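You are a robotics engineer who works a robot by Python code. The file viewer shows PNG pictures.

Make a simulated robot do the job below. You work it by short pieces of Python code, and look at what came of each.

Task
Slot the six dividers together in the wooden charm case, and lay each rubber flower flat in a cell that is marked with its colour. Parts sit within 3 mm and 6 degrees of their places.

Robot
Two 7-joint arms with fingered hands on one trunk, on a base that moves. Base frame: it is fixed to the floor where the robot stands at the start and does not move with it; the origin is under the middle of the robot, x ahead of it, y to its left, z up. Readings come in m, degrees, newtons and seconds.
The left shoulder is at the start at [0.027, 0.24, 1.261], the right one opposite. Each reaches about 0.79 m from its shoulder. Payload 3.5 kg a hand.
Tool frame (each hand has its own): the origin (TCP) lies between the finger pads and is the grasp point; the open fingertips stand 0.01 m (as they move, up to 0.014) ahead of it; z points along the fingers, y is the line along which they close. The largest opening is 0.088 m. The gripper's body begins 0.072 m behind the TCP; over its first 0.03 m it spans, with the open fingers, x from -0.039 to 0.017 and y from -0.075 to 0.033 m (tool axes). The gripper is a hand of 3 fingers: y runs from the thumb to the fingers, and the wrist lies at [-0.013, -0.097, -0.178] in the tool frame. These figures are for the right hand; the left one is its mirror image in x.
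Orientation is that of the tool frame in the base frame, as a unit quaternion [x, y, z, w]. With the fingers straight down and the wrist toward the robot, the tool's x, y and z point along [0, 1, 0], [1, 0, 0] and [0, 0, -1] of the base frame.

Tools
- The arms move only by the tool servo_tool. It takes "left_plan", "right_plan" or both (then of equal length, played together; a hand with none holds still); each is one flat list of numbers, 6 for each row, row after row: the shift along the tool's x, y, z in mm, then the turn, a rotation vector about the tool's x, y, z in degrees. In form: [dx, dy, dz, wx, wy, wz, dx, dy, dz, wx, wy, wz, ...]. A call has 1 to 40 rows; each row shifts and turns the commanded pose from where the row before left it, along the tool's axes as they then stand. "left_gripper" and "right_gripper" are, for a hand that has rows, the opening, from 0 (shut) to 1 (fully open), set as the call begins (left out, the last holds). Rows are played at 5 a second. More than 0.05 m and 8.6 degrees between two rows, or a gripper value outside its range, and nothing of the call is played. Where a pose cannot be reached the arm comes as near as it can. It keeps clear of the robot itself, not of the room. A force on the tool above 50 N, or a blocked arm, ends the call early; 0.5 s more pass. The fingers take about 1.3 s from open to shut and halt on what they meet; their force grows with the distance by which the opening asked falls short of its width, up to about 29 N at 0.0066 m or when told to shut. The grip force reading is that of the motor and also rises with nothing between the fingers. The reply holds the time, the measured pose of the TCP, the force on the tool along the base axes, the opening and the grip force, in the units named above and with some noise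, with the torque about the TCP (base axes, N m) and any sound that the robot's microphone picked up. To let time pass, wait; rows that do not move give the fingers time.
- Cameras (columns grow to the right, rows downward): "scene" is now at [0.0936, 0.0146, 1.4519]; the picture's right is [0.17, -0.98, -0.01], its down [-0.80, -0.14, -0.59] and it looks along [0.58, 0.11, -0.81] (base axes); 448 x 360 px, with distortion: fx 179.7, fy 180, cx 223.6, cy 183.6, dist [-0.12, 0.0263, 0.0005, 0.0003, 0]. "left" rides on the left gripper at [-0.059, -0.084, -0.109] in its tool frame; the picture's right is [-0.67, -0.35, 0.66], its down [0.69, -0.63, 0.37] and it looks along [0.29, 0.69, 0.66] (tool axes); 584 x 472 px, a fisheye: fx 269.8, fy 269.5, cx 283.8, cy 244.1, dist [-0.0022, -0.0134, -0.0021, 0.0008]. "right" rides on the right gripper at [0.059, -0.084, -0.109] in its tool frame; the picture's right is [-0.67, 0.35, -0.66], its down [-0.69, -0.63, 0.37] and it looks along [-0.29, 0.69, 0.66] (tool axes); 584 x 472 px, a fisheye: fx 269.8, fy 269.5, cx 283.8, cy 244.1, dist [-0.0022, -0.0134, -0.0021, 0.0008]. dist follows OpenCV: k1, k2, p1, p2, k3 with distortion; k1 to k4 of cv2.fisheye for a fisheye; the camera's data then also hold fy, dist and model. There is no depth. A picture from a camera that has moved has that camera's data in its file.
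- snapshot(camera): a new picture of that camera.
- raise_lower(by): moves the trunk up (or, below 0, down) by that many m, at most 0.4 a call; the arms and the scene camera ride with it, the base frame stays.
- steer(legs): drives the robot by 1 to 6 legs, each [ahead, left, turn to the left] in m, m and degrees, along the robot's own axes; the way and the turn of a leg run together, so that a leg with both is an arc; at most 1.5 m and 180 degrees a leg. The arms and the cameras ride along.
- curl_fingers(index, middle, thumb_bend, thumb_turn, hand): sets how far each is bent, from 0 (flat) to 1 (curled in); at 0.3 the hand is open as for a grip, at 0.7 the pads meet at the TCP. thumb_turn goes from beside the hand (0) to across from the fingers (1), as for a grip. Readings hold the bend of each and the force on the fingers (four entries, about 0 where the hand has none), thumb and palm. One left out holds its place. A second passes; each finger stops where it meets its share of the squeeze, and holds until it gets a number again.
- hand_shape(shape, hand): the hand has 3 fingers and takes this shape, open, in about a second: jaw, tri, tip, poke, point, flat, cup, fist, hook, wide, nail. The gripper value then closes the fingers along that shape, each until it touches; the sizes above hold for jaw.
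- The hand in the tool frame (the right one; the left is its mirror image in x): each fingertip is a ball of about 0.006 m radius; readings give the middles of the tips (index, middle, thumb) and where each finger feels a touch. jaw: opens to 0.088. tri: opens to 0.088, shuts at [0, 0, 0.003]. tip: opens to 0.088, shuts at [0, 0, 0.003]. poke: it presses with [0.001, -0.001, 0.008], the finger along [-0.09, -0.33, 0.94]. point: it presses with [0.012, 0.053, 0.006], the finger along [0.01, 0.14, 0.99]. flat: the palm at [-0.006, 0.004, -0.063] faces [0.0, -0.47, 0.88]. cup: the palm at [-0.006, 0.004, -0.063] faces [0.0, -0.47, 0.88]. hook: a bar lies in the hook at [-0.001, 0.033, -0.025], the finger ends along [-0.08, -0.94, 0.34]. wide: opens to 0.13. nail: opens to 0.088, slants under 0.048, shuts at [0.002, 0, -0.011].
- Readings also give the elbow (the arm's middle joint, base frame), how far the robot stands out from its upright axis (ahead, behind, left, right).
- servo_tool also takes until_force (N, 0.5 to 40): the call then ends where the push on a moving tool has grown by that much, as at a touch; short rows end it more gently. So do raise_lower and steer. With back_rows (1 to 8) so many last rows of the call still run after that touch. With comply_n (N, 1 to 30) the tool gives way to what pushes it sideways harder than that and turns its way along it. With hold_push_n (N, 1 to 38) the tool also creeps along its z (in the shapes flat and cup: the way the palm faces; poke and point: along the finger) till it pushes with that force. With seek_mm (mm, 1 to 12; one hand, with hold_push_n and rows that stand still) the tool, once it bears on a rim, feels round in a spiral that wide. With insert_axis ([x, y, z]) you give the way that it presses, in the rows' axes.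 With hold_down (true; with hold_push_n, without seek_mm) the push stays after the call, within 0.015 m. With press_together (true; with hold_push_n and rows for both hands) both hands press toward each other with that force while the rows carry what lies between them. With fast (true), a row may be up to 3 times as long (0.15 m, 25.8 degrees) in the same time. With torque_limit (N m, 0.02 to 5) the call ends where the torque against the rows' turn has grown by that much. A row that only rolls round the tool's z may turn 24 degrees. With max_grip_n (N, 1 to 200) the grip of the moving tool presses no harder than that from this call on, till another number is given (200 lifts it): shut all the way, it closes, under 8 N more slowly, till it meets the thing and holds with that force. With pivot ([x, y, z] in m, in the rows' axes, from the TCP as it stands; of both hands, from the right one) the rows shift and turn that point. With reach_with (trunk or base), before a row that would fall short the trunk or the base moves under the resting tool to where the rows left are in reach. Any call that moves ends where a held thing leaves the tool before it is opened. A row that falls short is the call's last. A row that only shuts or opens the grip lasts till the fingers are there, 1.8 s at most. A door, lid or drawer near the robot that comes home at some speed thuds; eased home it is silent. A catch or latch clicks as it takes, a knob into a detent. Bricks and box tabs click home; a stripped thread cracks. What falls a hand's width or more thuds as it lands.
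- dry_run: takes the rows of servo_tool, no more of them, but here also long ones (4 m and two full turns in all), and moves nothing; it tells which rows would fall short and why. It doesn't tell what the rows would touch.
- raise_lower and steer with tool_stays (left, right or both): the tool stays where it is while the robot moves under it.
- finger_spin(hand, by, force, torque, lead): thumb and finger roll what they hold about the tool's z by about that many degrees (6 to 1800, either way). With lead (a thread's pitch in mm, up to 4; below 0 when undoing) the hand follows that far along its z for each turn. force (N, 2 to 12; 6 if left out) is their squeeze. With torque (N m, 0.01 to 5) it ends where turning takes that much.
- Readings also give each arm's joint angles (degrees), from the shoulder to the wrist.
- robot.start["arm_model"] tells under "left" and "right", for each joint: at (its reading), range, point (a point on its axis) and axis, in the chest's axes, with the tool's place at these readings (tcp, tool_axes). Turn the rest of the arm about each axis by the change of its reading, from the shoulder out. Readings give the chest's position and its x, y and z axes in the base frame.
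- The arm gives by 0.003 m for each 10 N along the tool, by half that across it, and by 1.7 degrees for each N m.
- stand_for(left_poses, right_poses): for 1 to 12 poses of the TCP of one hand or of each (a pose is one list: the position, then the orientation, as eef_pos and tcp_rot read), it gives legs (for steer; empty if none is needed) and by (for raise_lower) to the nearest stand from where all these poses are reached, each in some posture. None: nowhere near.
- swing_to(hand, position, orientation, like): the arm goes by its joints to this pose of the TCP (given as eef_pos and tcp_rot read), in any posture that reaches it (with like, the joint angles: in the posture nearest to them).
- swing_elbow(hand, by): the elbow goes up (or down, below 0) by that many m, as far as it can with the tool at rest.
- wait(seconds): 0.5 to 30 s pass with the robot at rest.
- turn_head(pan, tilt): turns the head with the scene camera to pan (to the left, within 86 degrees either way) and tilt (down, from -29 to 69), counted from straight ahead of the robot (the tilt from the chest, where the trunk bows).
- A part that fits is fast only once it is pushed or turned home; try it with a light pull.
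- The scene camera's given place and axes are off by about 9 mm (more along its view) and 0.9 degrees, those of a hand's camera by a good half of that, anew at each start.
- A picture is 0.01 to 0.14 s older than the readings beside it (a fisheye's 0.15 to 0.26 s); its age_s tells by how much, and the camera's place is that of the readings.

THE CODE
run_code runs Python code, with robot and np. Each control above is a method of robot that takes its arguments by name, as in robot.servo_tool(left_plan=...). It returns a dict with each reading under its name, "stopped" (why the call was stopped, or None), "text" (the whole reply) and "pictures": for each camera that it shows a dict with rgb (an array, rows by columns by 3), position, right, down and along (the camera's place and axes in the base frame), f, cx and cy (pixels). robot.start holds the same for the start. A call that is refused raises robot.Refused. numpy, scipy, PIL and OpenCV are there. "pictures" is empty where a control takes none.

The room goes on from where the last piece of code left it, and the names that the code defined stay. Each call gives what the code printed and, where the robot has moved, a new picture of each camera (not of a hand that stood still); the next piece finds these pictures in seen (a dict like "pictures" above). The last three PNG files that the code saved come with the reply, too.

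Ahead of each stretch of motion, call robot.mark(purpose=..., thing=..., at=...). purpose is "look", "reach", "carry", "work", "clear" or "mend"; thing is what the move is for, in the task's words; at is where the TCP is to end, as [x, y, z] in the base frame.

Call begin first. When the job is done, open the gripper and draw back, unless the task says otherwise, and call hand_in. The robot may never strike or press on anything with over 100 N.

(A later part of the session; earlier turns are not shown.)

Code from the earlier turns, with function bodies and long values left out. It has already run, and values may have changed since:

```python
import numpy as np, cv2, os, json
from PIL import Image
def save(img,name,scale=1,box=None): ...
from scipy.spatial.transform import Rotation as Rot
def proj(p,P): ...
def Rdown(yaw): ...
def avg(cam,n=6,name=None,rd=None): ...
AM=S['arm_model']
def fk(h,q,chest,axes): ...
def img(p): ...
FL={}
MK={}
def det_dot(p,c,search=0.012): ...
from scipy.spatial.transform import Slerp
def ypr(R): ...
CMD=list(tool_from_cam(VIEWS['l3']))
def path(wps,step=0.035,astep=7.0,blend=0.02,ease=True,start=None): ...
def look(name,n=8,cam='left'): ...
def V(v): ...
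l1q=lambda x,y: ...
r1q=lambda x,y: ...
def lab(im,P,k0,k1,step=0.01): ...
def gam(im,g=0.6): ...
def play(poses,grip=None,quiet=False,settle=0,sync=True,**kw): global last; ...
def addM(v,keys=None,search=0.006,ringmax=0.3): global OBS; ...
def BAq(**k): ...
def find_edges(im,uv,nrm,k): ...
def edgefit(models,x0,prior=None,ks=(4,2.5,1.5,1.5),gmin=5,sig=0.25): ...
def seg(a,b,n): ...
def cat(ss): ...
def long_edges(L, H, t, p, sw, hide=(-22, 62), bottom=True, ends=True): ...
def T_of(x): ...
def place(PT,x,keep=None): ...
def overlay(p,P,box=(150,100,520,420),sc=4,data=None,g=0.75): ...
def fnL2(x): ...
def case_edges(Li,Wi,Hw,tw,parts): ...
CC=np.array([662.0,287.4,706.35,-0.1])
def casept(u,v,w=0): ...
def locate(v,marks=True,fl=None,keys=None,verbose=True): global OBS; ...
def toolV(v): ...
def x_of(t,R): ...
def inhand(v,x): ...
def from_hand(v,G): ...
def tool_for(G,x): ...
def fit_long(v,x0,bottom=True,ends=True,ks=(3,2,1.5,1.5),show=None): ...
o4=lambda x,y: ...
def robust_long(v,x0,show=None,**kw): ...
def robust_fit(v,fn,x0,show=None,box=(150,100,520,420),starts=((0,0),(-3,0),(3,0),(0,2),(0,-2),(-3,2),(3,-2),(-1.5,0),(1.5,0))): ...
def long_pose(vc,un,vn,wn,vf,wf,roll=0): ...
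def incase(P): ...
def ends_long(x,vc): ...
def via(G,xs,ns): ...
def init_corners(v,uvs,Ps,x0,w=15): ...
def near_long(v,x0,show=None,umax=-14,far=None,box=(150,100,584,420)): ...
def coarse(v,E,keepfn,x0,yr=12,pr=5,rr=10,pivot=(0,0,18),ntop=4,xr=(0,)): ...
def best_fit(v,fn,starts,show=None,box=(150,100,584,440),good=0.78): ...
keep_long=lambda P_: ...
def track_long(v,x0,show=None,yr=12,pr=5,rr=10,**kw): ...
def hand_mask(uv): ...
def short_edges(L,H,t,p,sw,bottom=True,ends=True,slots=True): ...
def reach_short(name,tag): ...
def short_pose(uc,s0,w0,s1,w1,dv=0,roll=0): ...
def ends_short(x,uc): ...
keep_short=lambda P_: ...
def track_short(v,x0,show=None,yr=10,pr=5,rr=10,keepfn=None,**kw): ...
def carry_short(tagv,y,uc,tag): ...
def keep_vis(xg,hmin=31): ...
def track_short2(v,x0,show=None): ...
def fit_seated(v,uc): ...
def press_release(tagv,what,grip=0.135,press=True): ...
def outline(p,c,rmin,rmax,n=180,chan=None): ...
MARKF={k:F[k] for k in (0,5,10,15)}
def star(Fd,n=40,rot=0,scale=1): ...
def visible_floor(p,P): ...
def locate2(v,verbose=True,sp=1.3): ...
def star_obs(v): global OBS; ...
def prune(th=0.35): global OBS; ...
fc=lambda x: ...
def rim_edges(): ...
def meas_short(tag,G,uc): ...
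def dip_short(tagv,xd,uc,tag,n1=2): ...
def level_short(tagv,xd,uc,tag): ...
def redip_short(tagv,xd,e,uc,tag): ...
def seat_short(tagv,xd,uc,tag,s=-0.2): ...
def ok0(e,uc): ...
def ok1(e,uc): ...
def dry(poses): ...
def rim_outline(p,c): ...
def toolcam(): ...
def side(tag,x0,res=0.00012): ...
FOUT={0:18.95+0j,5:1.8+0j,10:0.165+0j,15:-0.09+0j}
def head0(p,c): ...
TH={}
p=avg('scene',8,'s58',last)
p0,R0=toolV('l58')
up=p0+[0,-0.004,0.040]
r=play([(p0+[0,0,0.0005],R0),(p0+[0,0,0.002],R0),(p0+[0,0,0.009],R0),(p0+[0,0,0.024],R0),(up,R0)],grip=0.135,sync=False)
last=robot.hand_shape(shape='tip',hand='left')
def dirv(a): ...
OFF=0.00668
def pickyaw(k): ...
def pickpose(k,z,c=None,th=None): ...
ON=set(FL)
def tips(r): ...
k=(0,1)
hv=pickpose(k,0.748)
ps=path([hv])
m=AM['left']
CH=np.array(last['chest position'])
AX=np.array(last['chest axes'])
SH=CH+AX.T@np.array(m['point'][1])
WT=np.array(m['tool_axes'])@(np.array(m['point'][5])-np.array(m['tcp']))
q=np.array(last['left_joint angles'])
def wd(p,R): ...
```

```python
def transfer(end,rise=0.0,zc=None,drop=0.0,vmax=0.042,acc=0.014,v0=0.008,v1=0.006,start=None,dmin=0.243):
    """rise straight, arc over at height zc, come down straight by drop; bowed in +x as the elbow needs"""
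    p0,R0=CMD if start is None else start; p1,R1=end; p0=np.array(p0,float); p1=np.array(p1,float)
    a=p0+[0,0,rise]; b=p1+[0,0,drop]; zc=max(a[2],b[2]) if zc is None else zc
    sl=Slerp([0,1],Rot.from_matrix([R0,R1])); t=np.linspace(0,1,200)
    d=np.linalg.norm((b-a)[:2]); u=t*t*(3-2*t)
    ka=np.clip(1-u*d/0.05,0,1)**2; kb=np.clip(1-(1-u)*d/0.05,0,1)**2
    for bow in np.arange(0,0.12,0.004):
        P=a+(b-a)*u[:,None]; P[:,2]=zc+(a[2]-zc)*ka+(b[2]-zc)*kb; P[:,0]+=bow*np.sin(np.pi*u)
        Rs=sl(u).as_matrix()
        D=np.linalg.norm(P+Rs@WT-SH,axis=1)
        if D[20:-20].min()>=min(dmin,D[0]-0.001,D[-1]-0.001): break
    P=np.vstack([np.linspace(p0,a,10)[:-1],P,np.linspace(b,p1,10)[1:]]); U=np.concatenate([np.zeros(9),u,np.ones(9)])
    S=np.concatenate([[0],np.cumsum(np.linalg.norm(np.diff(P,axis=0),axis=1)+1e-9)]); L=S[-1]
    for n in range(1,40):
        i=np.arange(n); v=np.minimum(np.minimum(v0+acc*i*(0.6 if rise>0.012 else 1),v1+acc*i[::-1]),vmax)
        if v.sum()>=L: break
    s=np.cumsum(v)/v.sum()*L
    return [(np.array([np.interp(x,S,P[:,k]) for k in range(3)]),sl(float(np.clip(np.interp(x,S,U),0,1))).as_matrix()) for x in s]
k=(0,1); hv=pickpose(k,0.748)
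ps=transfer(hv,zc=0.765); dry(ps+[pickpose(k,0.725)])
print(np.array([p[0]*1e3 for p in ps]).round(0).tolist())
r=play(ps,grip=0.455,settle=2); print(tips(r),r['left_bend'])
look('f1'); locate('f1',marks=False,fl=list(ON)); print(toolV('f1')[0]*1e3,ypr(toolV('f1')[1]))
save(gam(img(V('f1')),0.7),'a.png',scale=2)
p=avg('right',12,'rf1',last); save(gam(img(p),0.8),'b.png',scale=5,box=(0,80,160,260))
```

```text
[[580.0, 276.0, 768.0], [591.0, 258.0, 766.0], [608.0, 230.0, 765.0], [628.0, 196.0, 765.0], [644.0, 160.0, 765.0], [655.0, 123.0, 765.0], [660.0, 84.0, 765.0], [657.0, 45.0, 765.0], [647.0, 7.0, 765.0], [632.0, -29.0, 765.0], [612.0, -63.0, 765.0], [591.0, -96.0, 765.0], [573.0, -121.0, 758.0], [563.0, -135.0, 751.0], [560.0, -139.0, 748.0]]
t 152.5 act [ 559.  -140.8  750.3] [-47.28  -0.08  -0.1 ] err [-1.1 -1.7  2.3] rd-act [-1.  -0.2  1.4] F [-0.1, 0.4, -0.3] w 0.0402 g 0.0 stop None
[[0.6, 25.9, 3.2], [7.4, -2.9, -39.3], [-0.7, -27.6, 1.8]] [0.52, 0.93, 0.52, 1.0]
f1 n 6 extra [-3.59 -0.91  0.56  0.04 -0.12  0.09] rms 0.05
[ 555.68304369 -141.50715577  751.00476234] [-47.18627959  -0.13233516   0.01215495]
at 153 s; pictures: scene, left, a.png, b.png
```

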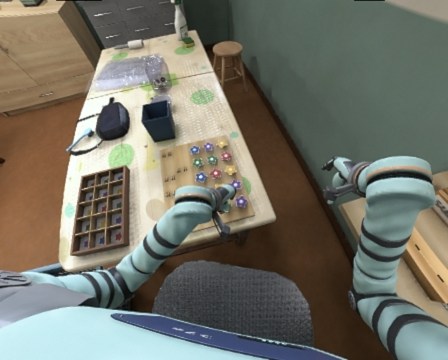

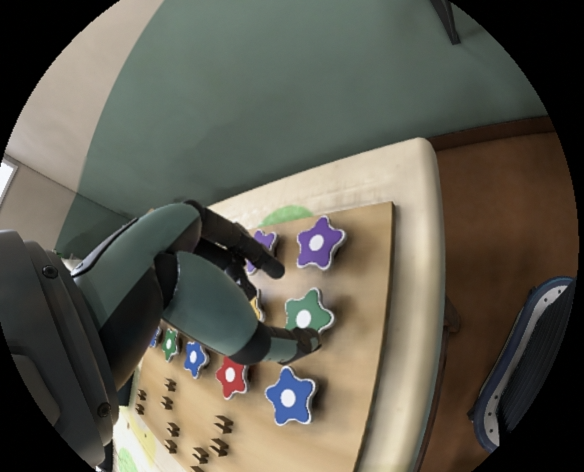

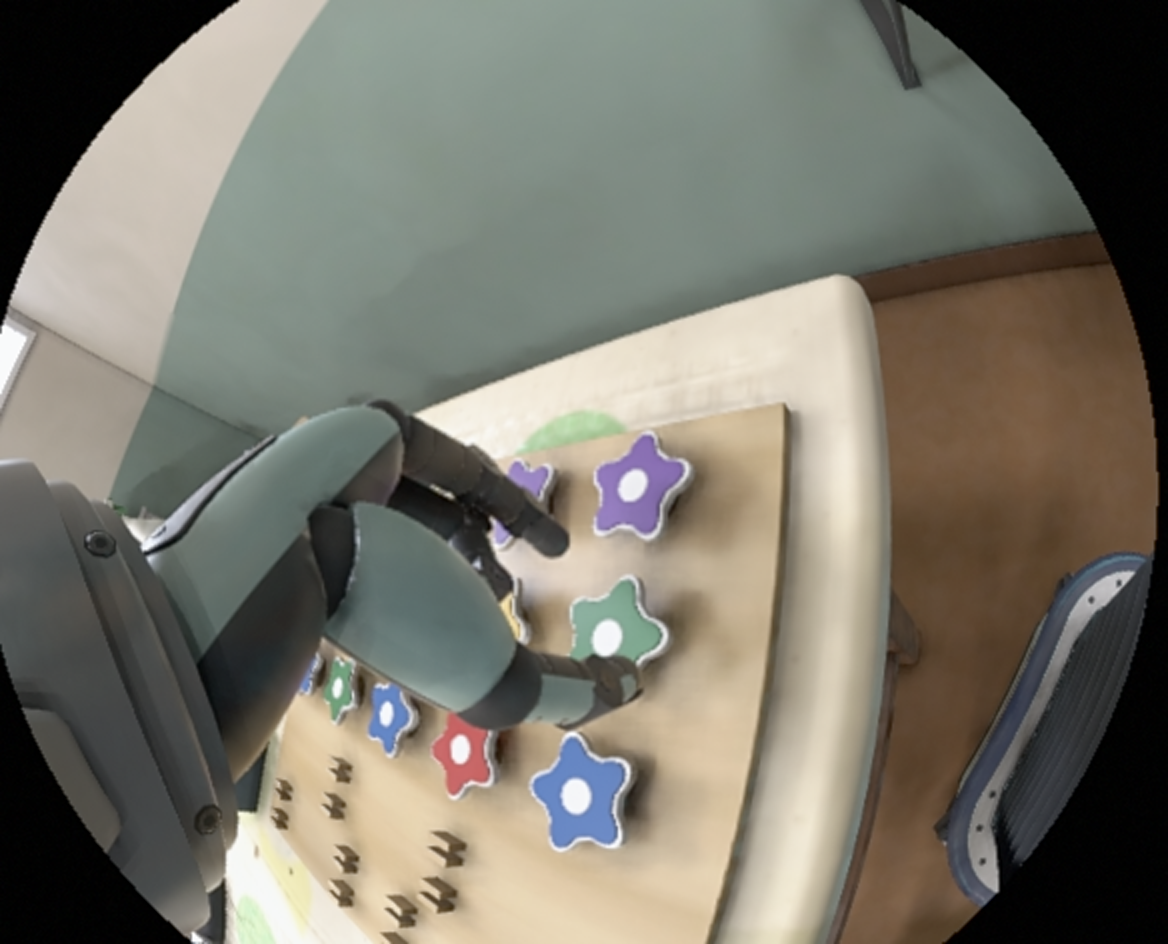

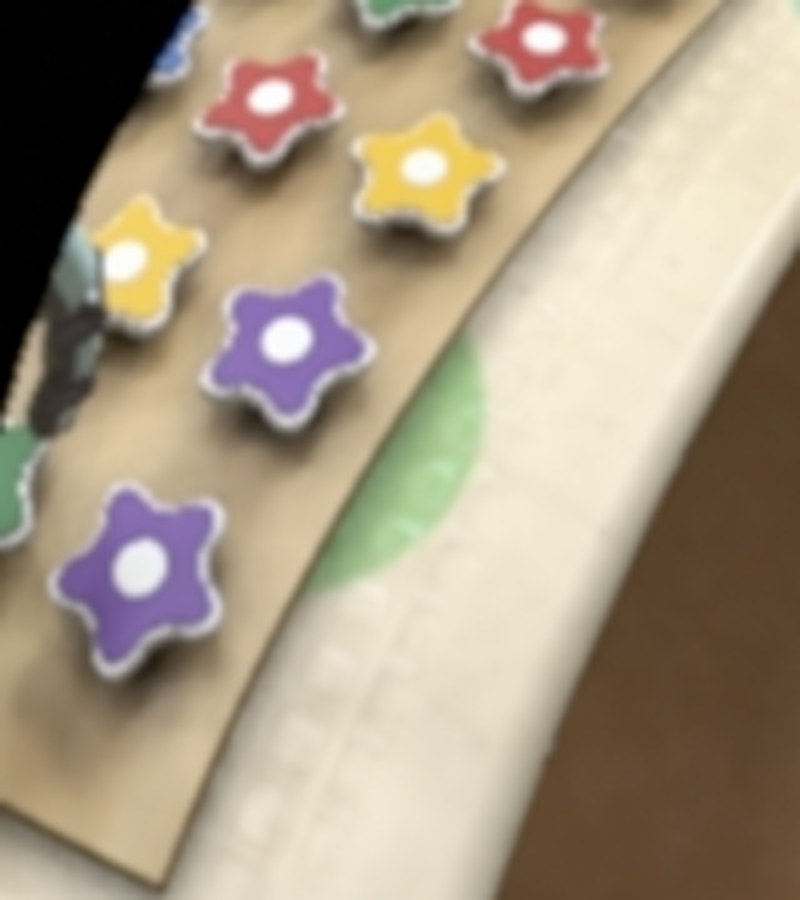

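```python
def ball(p,c,r=0.006,n=36):
    d=c-p['position']; D=np.linalg.norm(d); d=d/D; a=np.cross(d,[0,0,1.]); a/=np.linalg.norm(a); b=np.cross(d,a); t=np.arange(n)*2*np.pi/n
    return c+r*(np.cos(t)[:,None]*a+np.sin(t)[:,None]*b)
def showtips(v,r,extra=None,box=(190,200,370,380),sc=6,name='a.png'):
    p=V(v); P,R=toolV(v); T=np.array(r['left_fingertips'])
    pts=np.vstack([ball(p,P+R@T[0]),ball(p,P+R@T[2])]+([extra] if extra is not None else []))
    Image.fromarray(overlay(p,pts,box,sc,g=0.6)).save(name)
Ps,Ts=star(FOUT,80,TH[k]); showtips('f1',last,Ps*1e-3+FL[k])
print(last['text'][:1500])
```

```text
time: 152.5
left_eef_pos: [0.558, -0.141, 0.7517]
left_tcp_rot: [0.931, 0.365, -0.001, 0.001]
left_ft_force: [-0.1, 0.4, -0.3]
left_mean force: [0.12, -0.16, 0.01]
left_torque: [-0.02, -0.02, 0.0]
left_width: 0.0402
left_grip_force: 0.0
left_shape: tip
left_bend: [0.52, 0.93, 0.52, 1.0]
left_finger forces: [0.0, 0.0, 0.0, 0.0, 0.0, 0.1]
left_fingertips: [[0.0006, 0.0259, 0.0032], [0.0074, -0.0029, -0.0393], [-0.0007, -0.0276, 0.0018]]
left_joint angles: [10.6, 11.3, -33.6, 128.4, 31.5, -103.6, 48.7]
left_elbow: [0.3907, 0.1769, 0.8048]
right_eef_pos: [0.5004, -0.3931, 0.8686]
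right_tcp_rot: [0.837, 0.547, -0.001, -0.001]
right_ft_force: [-0.7, -0.3, -0.7]
right_mean force: [0.06, -0.24, 0.11]
right_torque: [-0.01, -0.01, -0.03]
right_width: 0.0878
right_grip_force: 0.1
right_shape: jaw
right_bend: [0.3, 0.3, 0.3, 0.97]
right_finger forces: [0.0, 0.1, 0.0, 0.0, 0.0, 0.1]
right_fingertips: [[0.005, 0.0488, 0.0013], [-0.0094, 0.0499, 0.0029], [0.0001, -0.0496, 0.0006]]
right_joint angles: [23.1, 15.2, -6.9, 140.0, 68.4, -149.2, 82.3]
right_elbow: [0.2276, -0.3922, 0.8244]
left joints allow a turn about the tool's z of: [300.0, -40.0]
trunk travel left (down, up): [-0.189, 0.265]
robot x, y, heading: [0.1929, -0.0486, -23.5]
stands out: [0.483, 0.26, 0.352, 0.366]
chest position: [0.2202, -0.0564, 1.1104]
chest axes: [[0.9007, -0.3922, -0.1869], [0.3993, 0.9168, 0.0003], [0.1712, -0.0749, 0.9824]]
head pan, tilt: [10.0, 51.7]
stops so far: 1
at 153 s; pictures: a.png
```

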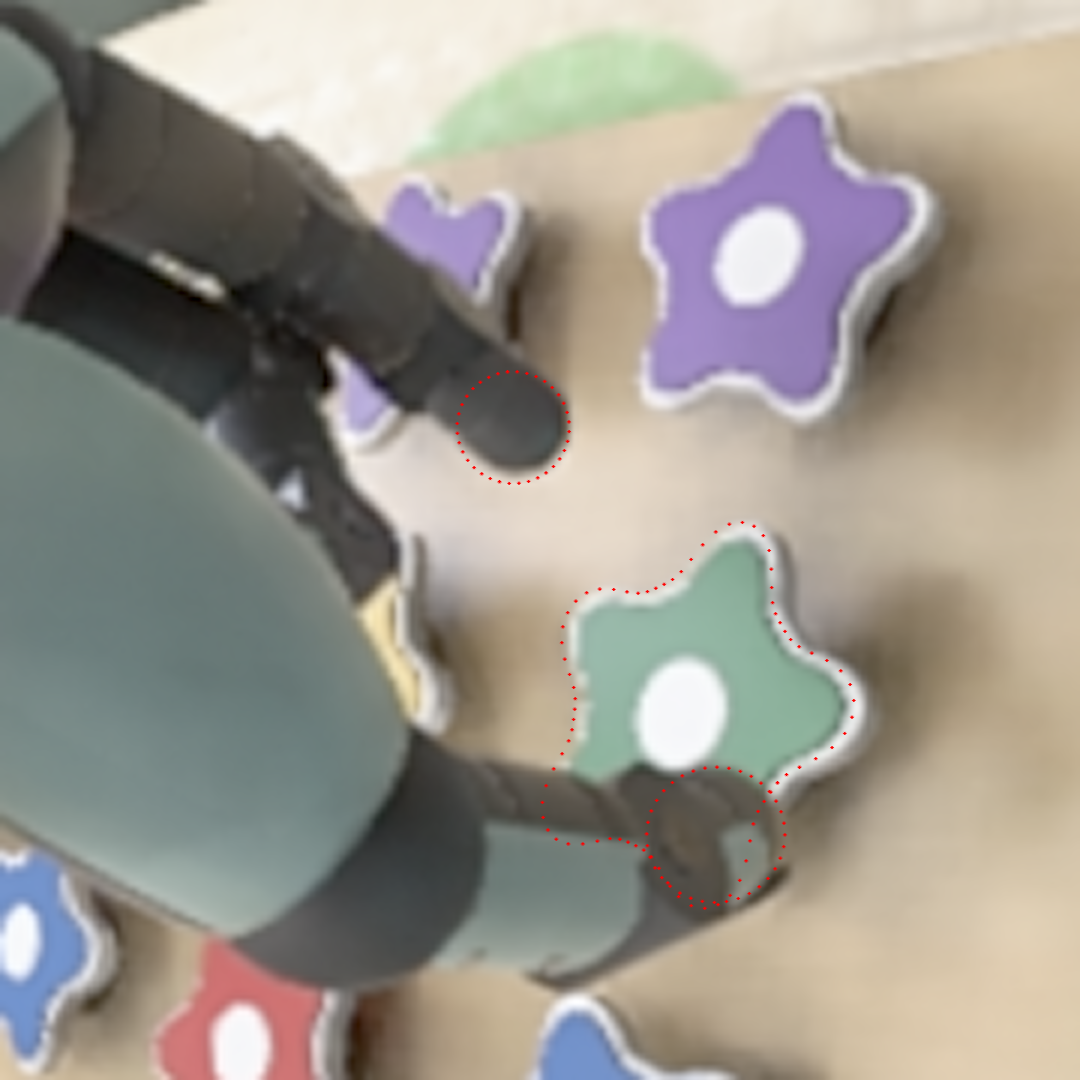

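```python
ZG=0.7225
def grip_pose(k,c=None,th=None):
    p,R=pickpose(k,ZG,c,th); return p+R@np.array([0,0.0006,0]),R
def descend(tag,tgt):
    CMD[:]=toolV(tag); p0,R0=CMD; p1,R1=tgt; dz=p0[2]-p1[2]
    fr=[(0.6,0.2),(0.95,0.5),(1,0.82),(1,1)]
    sl=Slerp([0,1],Rot.from_matrix([R0,R1]))
    return [(np.array([*(p0+(p1-p0)*a)[:2],p0[2]-dz*b]),sl(a).as_matrix()) for a,b in fr]
tg=grip_pose(k)
r=play(descend('f1',tg),settle=2,sync=False)
look('f2'); locate('f2',marks=False,fl=list(ON)); P,R=toolV('f2'); print('err',((P-tg[0])*1e3).round(1),'tool axes',(R.T@(P-tg[0])*1e3).round(1),ypr(R),tips(r))
showtips('f2',last,Ps*1e-3+FL[k])
```

```text
t 153.8 act [ 562.2 -139.5  722.7] [-47.27  -0.02  -0.05] err [1.7 0.1 0.2] rd-act [0.7 1.2 0.4] F [-0.1, 0.2, 0.9] w 0.0402 g 0.1 stop None
f2 n 5 extra [-1.63 -0.02 -0.87  0.05 -0.08  0.11] rms 0.08
err [ 0.2  0.4 -0.5] tool axes [ 0.4 -0.1  0.5] [-47.15553641  -0.04093388   0.04278308] [[0.6, 25.9, 3.2], [7.4, -2.9, -39.3], [-0.7, -27.6, 1.8]]
at 154 s; pictures: scene, left, a.png
```

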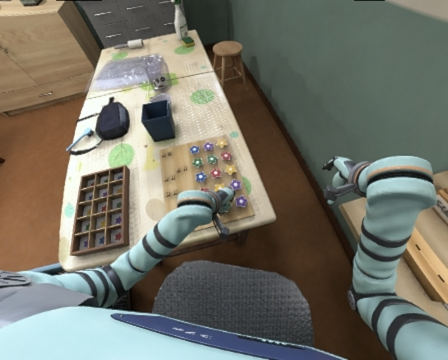

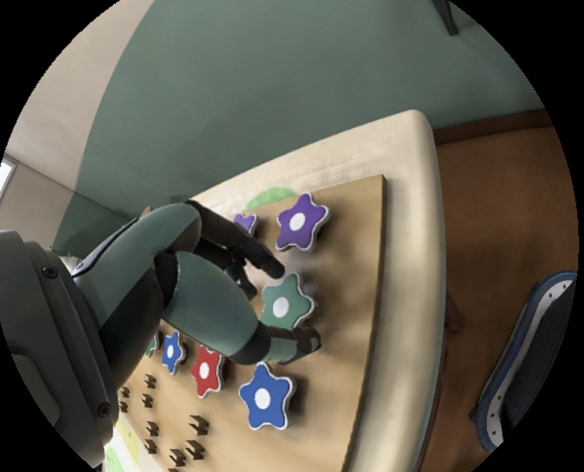

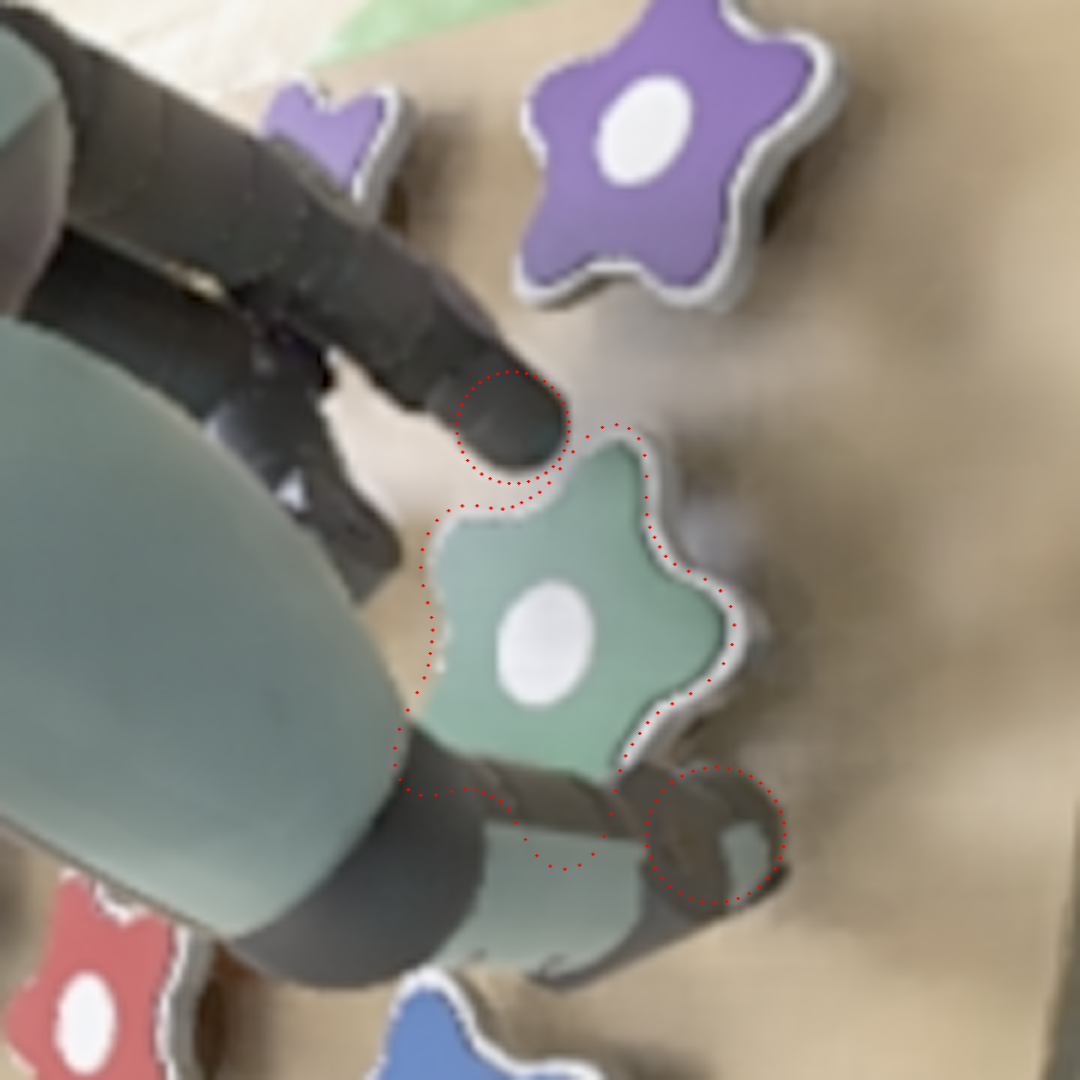

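```python
r=play([tuple(CMD)],grip=0.0,max_grip_n=6,sync=False); print(tips(r),r['left_touch'],r['left_finger forces'],r['left_bend'])
look('f3'); locate('f3',marks=False,fl=[q for q in ON if q!=k]); P,R=toolV('f3'); print('err',((P-tg[0])*1e3).round(1),ypr(R))
showtips('f3',last,Ps*1e-3+FL[k])
```

```text
t 154.9 act [ 562.1 -139.5  722.9] [-47.26  -0.04  -0.08] err [1.6 0.1 0.4] rd-act [0.7 1.2 0.3] F [0.3, 0.2, -0.4] w 0.0329 g 4.1 stop None
[[0.3, 20.8, 3.3], [6.8, -3.0, -43.8], [0.5, -22.6, 2.7]] [[0.0014, 0.0163, 0.0034], None, [0.0015, -0.0196, 0.0022]] [2.4, 0.0, 0.1, 0.1, 2.4, 0.0] [0.56, 0.96, 0.55, 1.0]
f3 n 4 extra [-1.33 -0.01 -0.7   0.01 -0.07  0.11] rms 0.03
err [ 0.4  0.3 -0.1] [-47.14461843  -0.08322365  -0.02105512]
at 155 s; pictures: scene, left, a.png
```

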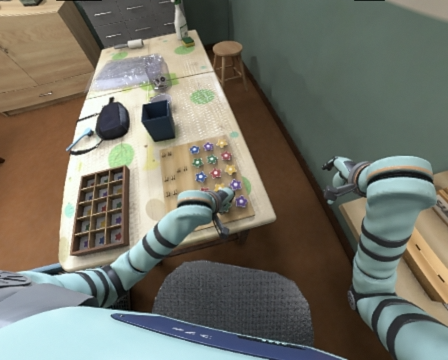

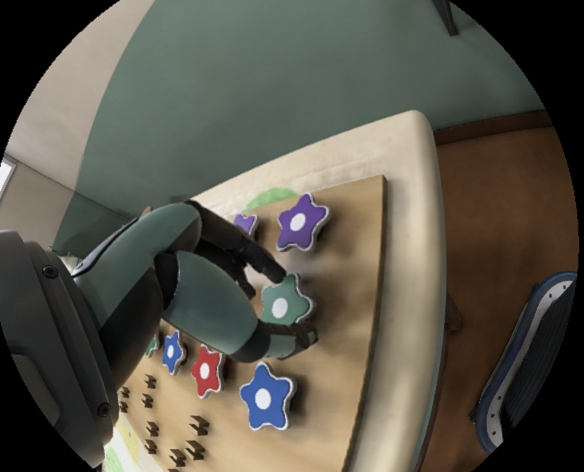

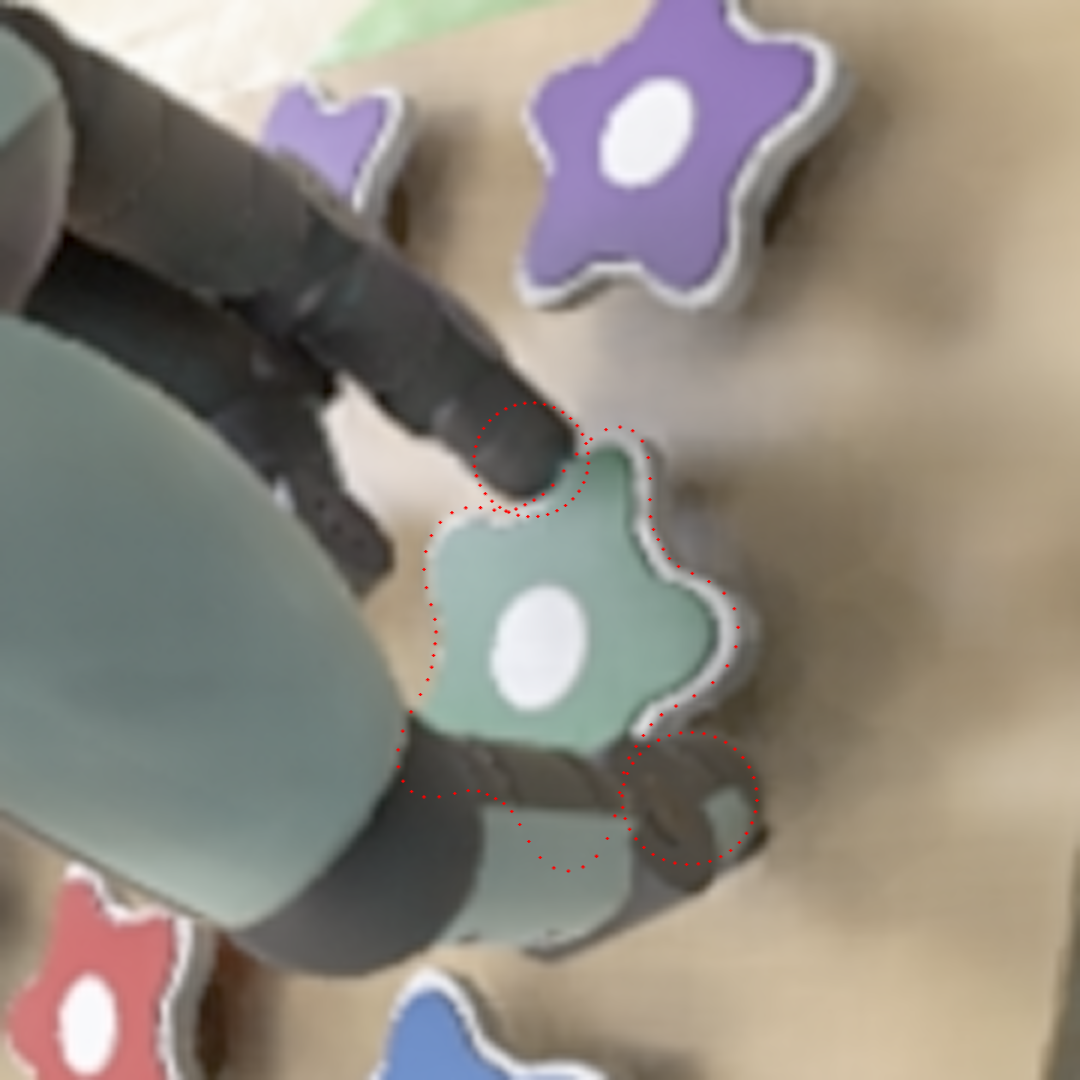

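```python
def flower_model(sh,n=100):
    Fd={0:sh[0]+0j,5:sh[1]/2+0j,10:sh[2]/2+0j,15:sh[3]/2+0j}
    P,T=star(Fd,n); P=P+[0,0,sh[4]]
    Pd,Td=star({0:sh[5]+0j},30)
    return np.vstack([P,Pd]),np.vstack([T,Td])
# shape from unoccluded flowers in several views
sh0=np.array([17.3,3.43,0.45,-0.2,-0.3,6.4])
items=[('f1',(0,0)),('f1',(0,2)),('f2',(0,0)),('f2',(0,2)),('l3',(0,0)),('l3',(1,0)),('l3',(0,1)),('l2',(0,0)),('l47',(2,0)),('l47',(1,0)),('l31',(2,0))]
keys=sorted(set(q for _,q in items)); 
def mk(v,q):
    i=6+keys.index(q)
    return (V(v),lambda x:place(flower_model(x[:6]),[*(FL[q]*1e3),x[i],0,0]))
x,sd,med,data=edgefit([mk(*a) for a in items],np.concatenate([sh0,[TH[q] for q in keys]]),ks=(1.2,1.0,1.0),gmin=8)
print(x.round(2),sd.round(2),med,keys); FSH=x[:6]; FM=flower_model(FSH)
```

```text
[ 17.36   3.39   0.5   -0.15  -0.98   6.24   5.98 -28.98 -23.03  17.14 -25.55] [0.01 0.01 0.01 0.01 0.02 0.01 0.07 0.14 0.15 0.16 0.23] 0.15326296632503972 [(0, 0), (0, 1), (0, 2), (1, 0), (2, 0)]
at 155 s; pictures: none, as the robot has not moved
```

```python
TIPPOLY=np.array([(0,225),(75,262),(130,215),(190,195),(215,208),(237,220),(270,248),(289,268),(288,281),(277,286),(267,283),(257,284),(257,297),(252,302),(259,315),(268,320),(288,322),(298,318),(311,319),(321,333),(321,343),(306,354),(280,363),(245,366),(165,327),(120,400),(100,472),(0,472)],np.float32)
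def hand_mask(uv): return np.array([cv2.pointPolygonTest(TIPPOLY,(float(a),float(b)),True)>=-1.0 for a,b in uv])
def fit_flower(v,x0,sp=(3,3,1.0,10,8,8),ks=(2.5,1.3,1.0,1.0),maskfn=None):
    p=V(v); x0=np.array(x0,float); x=x0.copy()
    # start from the white dot
    d=det_dot(p,x0[:3]*1e-3,0.008)
    if d and d[1]>15 and 5.3<d[2]<7.3: x[:2]=d[0][:2]*1e3
    best=None
    for dy in (0,-5,5):
        y=x.copy(); y[3]+=dy
        for it in range(2):
            Pw=place(FM,y)[0]; keep=~hand_mask(proj(p,Pw))
            if maskfn is not None: keep&=maskfn(p,Pw)
            y,sd,med,data=edgefit([(p,lambda z:place(FM,z,keep))],y,prior=lambda z:(z-x0)/np.array(sp),ks=ks if it==0 else ks[-2:],gmin=5)
        tg_,n_,ok,w=data[0]; res=((proj(p,place(FM,y,keep)[0])-tg_)*n_).sum(1)
        q=((np.abs(res)<0.35)&ok).mean()
        if best is None or q>best[0]: best=(q,y,sd,keep,data)
    return best
def show_flower(v,b,name='a.png',half=45,sc=10):
    p=V(v); c=proj(p,b[1][:3]*1e-3)[0].astype(int); box=(max(c[0]-half,0),max(c[1]-half,0),c[0]+half,c[1]+half)
    im=overlay(p,place(FM,b[1],b[3])[0],box,sc,g=0.7)
    if name: Image.fromarray(im).save(name)
    return im
def gstr(G): return (G[0]*1e3).round(1).tolist(),Rot.from_matrix(G[1]@np.array([[0,1,0],[1,0,0],[0,0,-1.]]).T).as_euler('ZYX',degrees=True).round(1).tolist()
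for v in ('f2','f3'):
    b=fit_flower(v,[*(FL[k]*1e3),TH[k],0,0]); print(v,b[0],b[1].round(2),b[2].round(2),(inhand(v,b[1])[0]*1e3).round(1))
show_flower('f3',b); G3=inhand('f3',b[1])
```

```text
f2 0.8024691358024691 [ 564.58 -134.67  722.12  -29.35    0.18    0.31] [0.44 0.1  0.47 0.22 0.38 0.38] [ 5.8 -0.7 -0.1]
f3 0.7530864197530864 [ 565.6  -134.33  722.33  -28.31    0.31    0.18] [0.49 0.11 0.52 0.21 0.41 0.41] [ 6.8 -0.5  0. ]
at 155 s; pictures: a.png
```

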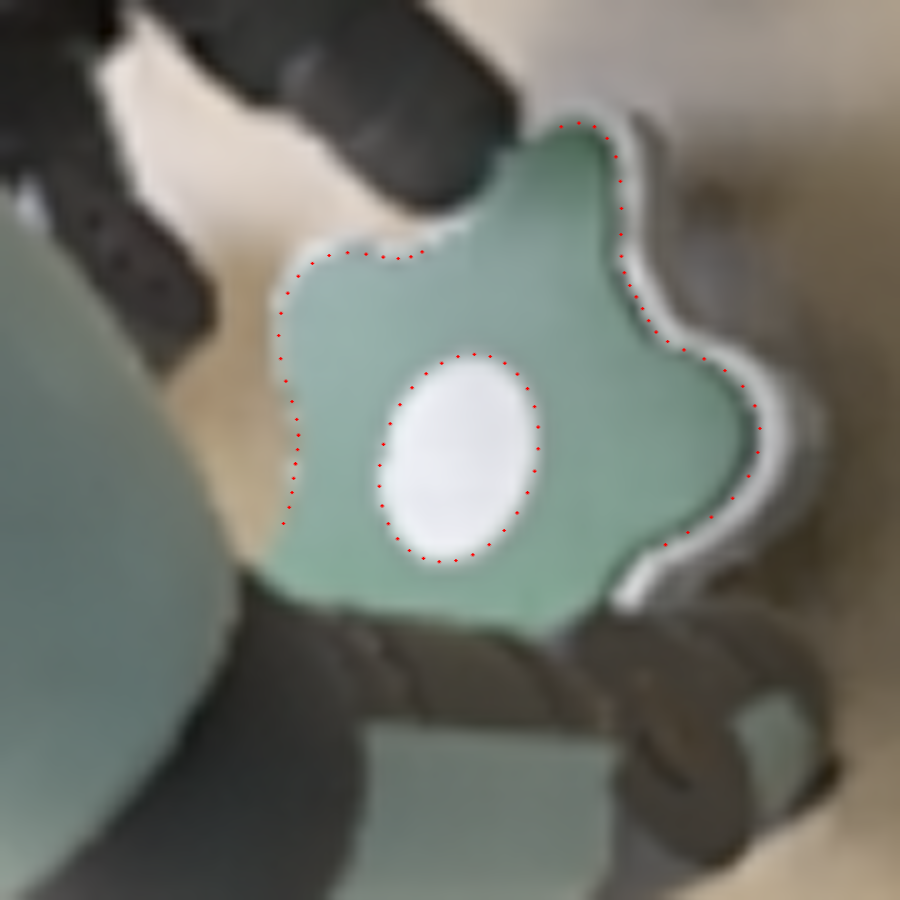

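```python
ON.discard(k); cell=(2,2)
robot.mark(purpose="carry",thing="green rubber flower",at=[0.659,0.225,0.733])
p0,R0=CMD
r=play([(p0+[0,0,0.005],R0),(p0+[0,0,0.015],R0),(p0+[0.003,0.004,0.027],R0),(p0+[0.008,0.012,0.035],R0)],settle=2,sync=False); print(tips(r),r['left_touch'],r['left_finger forces'],r['left_bend'])
look('f4'); locate('f4',marks=False,fl=list(ON))
b=fit_flower('f4',from_hand('f4',G3)); G=inhand('f4',b[1]); print(b[0],b[1].round(2),(G[0]*1e3).round(1)); show_flower('f4',b,half=70,sc=7)
```

```text
t 156.5 act [ 570.9 -127.3  757.3] [-47.14  -0.21  -0.11] err [ 2.4  0.3 -0.2] rd-act [-0.4  0.3 -0.4] F [-0.1, 0.1, -0.3] w 0.0296 g 6.1 stop None
[[-1.7, 20.5, 2.6], [6.9, -1.9, -48.5], [-0.5, -23.0, 3.5]] [[0.0007, 0.0176, 0.0027], None, [0.0003, -0.0181, 0.0027]] [5.1, 0.0, 0.1, 0.0, 5.1, 0.0] [0.56, 1.0, 0.56, 1.0]
f4 n 5 extra [-1.46 -0.55  0.06  0.04 -0.02 -0.02] rms 0.04
0.8148148148148148 [ 574.53 -122.82  756.74  -30.16    1.08   -0.48] [ 7.1 -0.2  0.7]
at 157 s; pictures: scene, left, a.png
```

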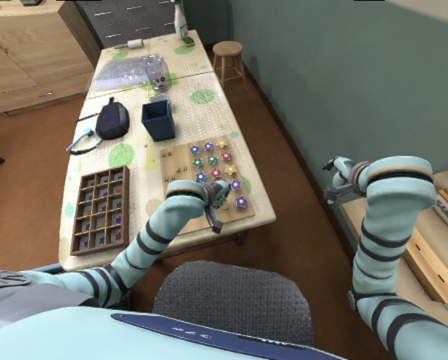

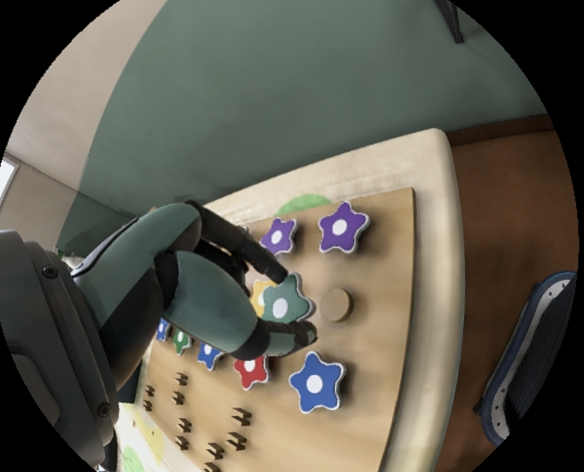

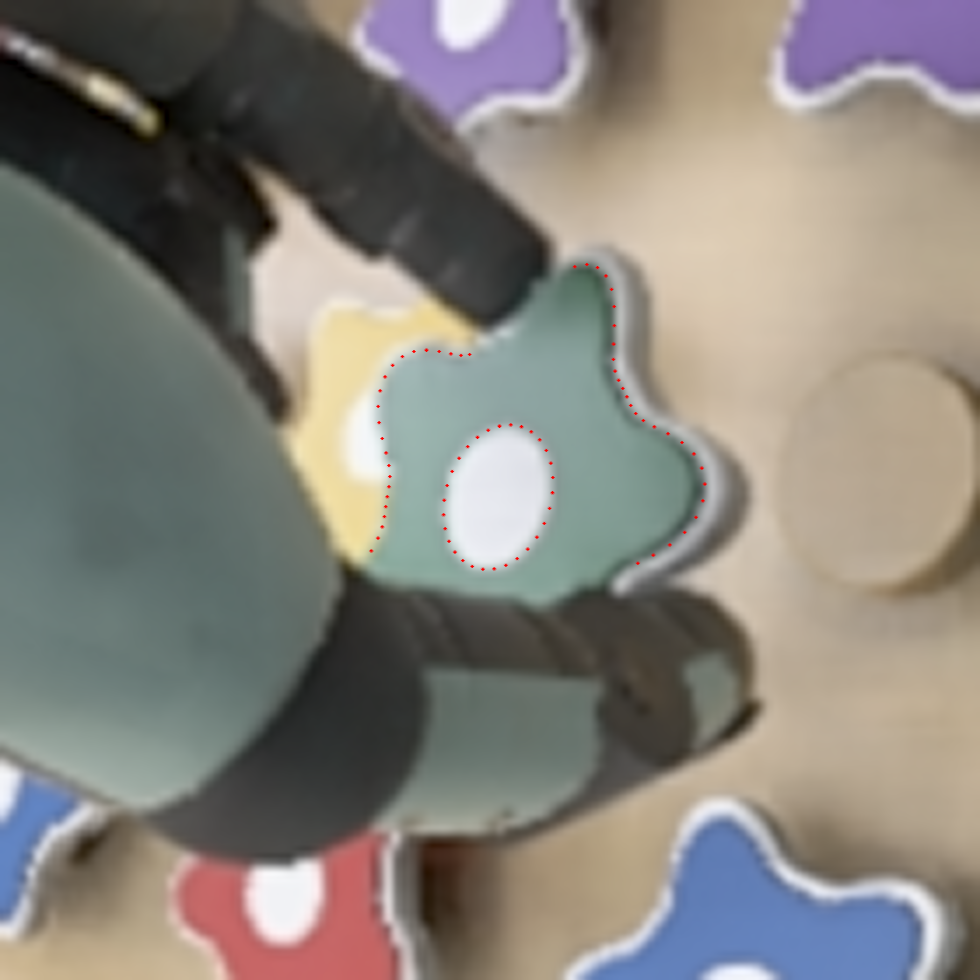

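```python
CASEOFF=np.array([1.5,-1.2,0])
def cellx(cell,z,bias=(0,0),yaw=-18.1,pitch=0,roll=0):
    return np.array([MK[cell][0]*1e3+bias[0],MK[cell][1]*1e3+bias[1],z,yaw,pitch,roll],float)
hv=tool_for(G,cellx(cell,753,CASEOFF)); print(hv[0],ypr(hv[1]))
ps=transfer(hv,zc=0.762); dry(ps)
r=play(ps,settle=2); print(tips(r),r['left_touch'],r['left_finger forces'])
look('f5'); locate2('f5')
b=fit_flower('f5',from_hand('f5',G)); G=inhand('f5',b[1]); print(b[0],b[1].round(2),(G[0]*1e3).round(1),MK[cell]*1e3)
P,Tn=place(rim_edges(),[CC[0],CC[1],CC[2],CC[3],0,0]); Pm=np.vstack([star(MARKF)[0]*1e-3+MK[q] for q in MK]); Pm=Pm[visible_floor(V('f5'),Pm)]
Image.fromarray(overlay(V('f5'),np.vstack([P,Pm,place(FM,b[1],b[3])[0]]),(130,150,470,470),3,g=0.65)).save('a.png')
```

```text
[0.65886139 0.22447284 0.75359325] [-35.1098129   -1.08948907   0.70852915]
t 160.1 act [661.  221.6 750.9] [-35.27  -0.74  -0.05] err [ 2.1 -2.9 -2.7] rd-act [2.  0.5 0.7] F [-0.2, 0.2, -0.1] w 0.0296 g 6.3 stop None
[[-0.2, 20.4, 3.0], [6.9, -1.5, -48.5], [-0.5, -21.7, 2.3]] [[0.0009, 0.0169, 0.0032], None, [0.0017, -0.0177, 0.0032]] [4.7, 0.1, 0.1, 0.1, 4.5, 0.0]
f5 markpts 207 extra [-0.09  3.56 -0.36  0.1  -0.33  0.06] med 0.12
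0.95 [665.4  232.71 750.39 -15.69   0.59  -2.67] [ 8.2 -1.1  0.7] [661.2549311  231.56379804 706.63273711]
at 160 s; pictures: scene, left, a.png
```

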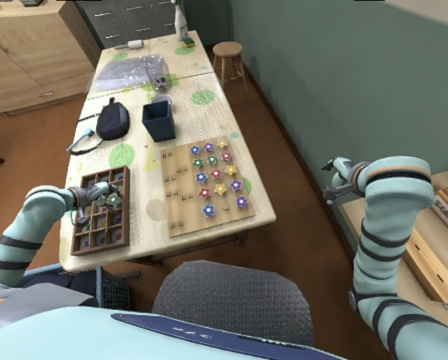

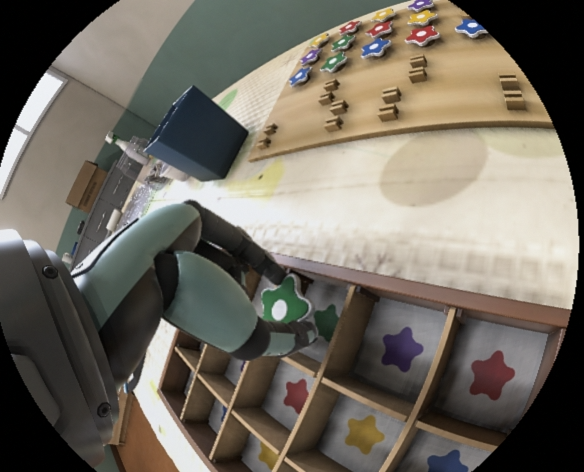

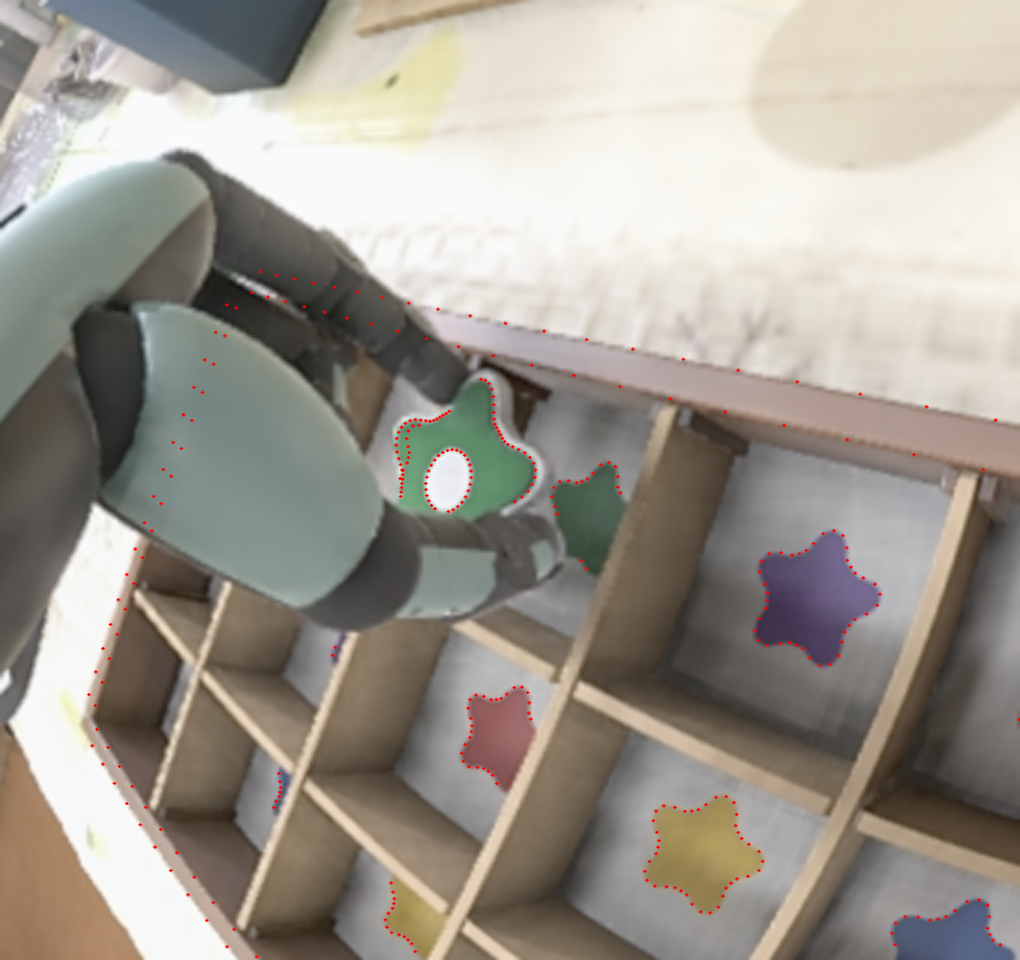

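```python
CMD[:]=toolV('f5')
ps=via(G,[cellx(cell,744,(1.2,0.4)),cellx(cell,730,(1.2,0.4))],[2,4])
r=play(ps,until_force=2.0,settle=2); print(tips(r),r['left_touch'],r['left_finger forces'])
look('f6'); locate2('f6')
b=fit_flower('f6',from_hand('f6',G)); G=inhand('f6',b[1]); print(b[0],(b[1]-cellx(cell,0,yaw=-18.1)).round(2),(G[0]*1e3).round(1))
Pm=np.vstack([star(MARKF)[0]*1e-3+MK[q] for q in MK]); Pm=Pm[visible_floor(V('f6'),Pm)]
Image.fromarray(overlay(V('f6'),np.vstack([Pm,place(FM,b[1],b[3])[0]]),(200,220,400,420),5,g=0.6)).save('a.png')
```

```text
t 161.9 act [660.  223.2 737.3] [-37.64  -0.58   3.35] err [ 1.7 -1.6  7. ] rd-act [ 0.7 -0.2 -0.3] F [-0.1, -0.2, -0.1] w 0.0292 g 5.9 stop stopped in row 6 (left hand): the force on the tool changed by as much as was asked; the commanded pose now lies on the row's line, as far along as the tool got
    ["stopped in row 6 (left hand): the force on the tool changed by as much as was asked; the commanded pose now lies on the row's line, as far along as the tool got"]
[[-0.2, 20.4, 3.0], [6.9, -1.5, -48.5], [-0.5, -21.7, 2.3]] [[0.0004, 0.0178, 0.0027], None, [0.0008, -0.0178, 0.0028]] [5.3, 0.0, 0.0, 0.0, 5.4, 0.1]
f6 markpts 174 extra [-1.23  1.16 -1.13 -0.03 -0.17  0.15] med 0.14
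0.782051282051282 [  3.01   0.43 735.78   0.72  -1.33   2.35] [ 9.  -0.4  1.3]
at 162 s; pictures: scene, left, a.png
```

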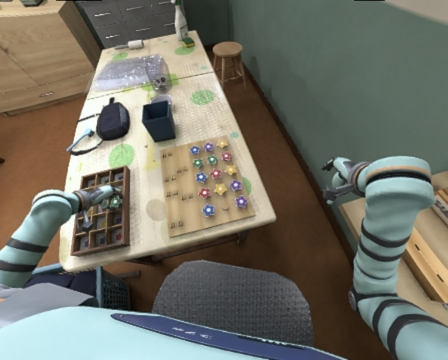

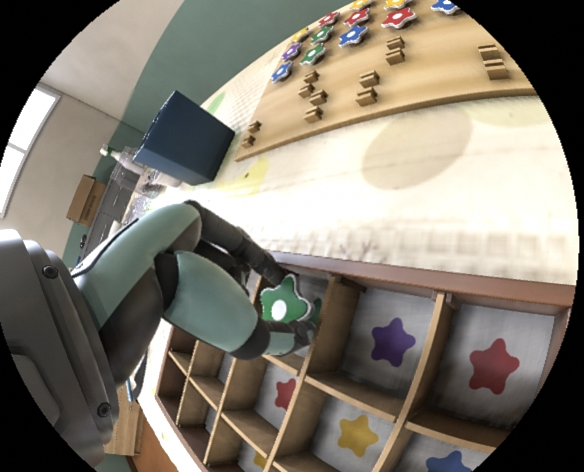

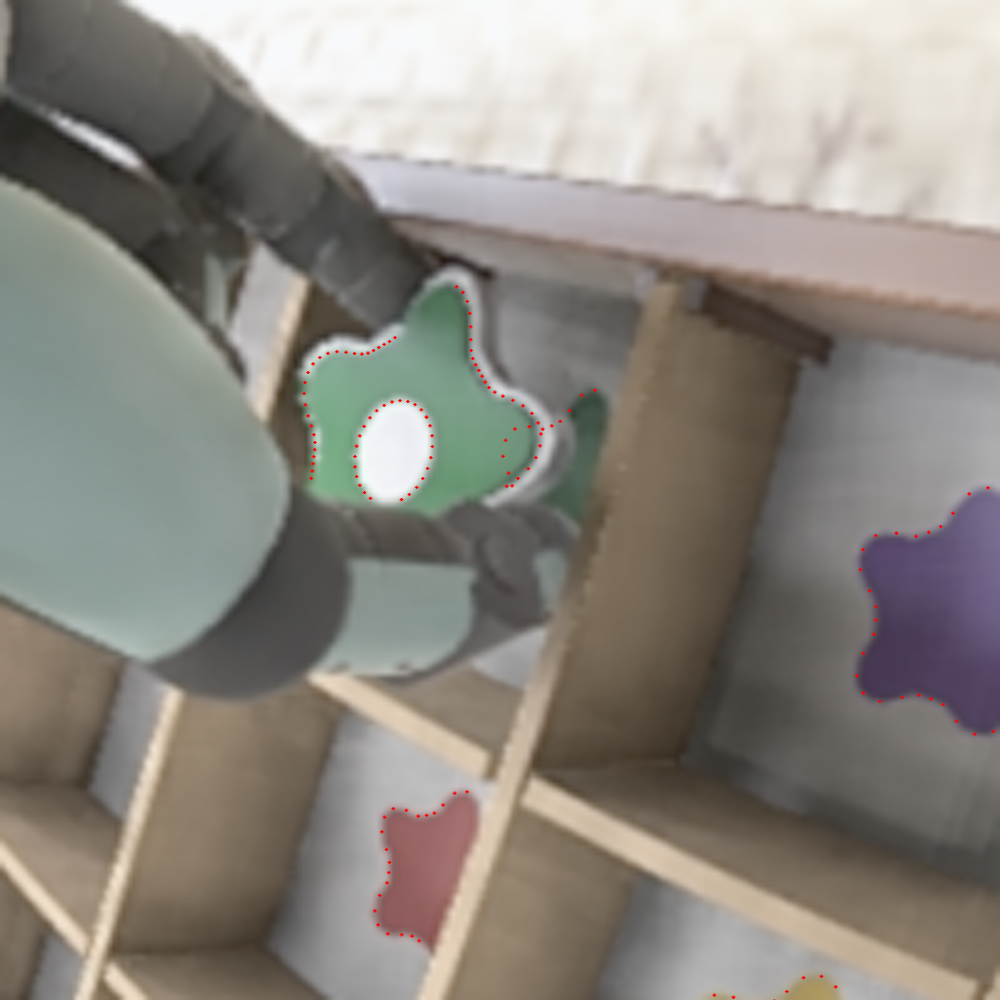

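```python
CMD[:]=toolV('f6')
ps=via(G,[cellx(cell,741,(0.8,0.0))],[1])
r=play(ps,settle=2,sync=False); print(tips(r),r['left_touch'],r['left_finger forces'])
look('f7'); locate2('f7')
b=fit_flower('f7',from_hand('f7',G),sp=(3,3,0.5,10,8,8)); G=inhand('f7',b[1]); print(b[0],(b[1]-cellx(cell,0,yaw=-18.1)).round(2),(G[0]*1e3).round(1))
Pm=np.vstack([star(MARKF)[0]*1e-3+MK[q] for q in MK]); Pm=Pm[visible_floor(V('f7'),Pm)]
Image.fromarray(overlay(V('f7'),np.vstack([Pm,place(FM,b[1],b[3])[0]]),(200,220,400,420),5,g=0.6)).save('a.png')
```

```text
t 162.6 act [658.7 224.2 742.8] [-38.63   0.12   0.56] err [1.9 0.  0.7] rd-act [-0.8 -0.8 -0.8] F [0.3, 1.2, 0.5] w 0.0292 g 5.5 stop None
[[-0.2, 20.4, 3.0], [6.9, -1.5, -48.5], [-0.5, -21.7, 2.3]] [[0.0015, 0.0171, 0.0028], None, [0.0004, -0.0187, 0.0035]] [5.1, 0.0, 0.0, 0.0, 5.5, 0.0]
f7 markpts 190 extra [-1.93  0.66 -1.21  0.06 -0.24  0.27] med 0.14
0.825 [  1.52   1.3  740.8   -0.54   0.38   0.28] [ 9.2 -0.2  1.4]
at 163 s; pictures: scene, left, a.png
```

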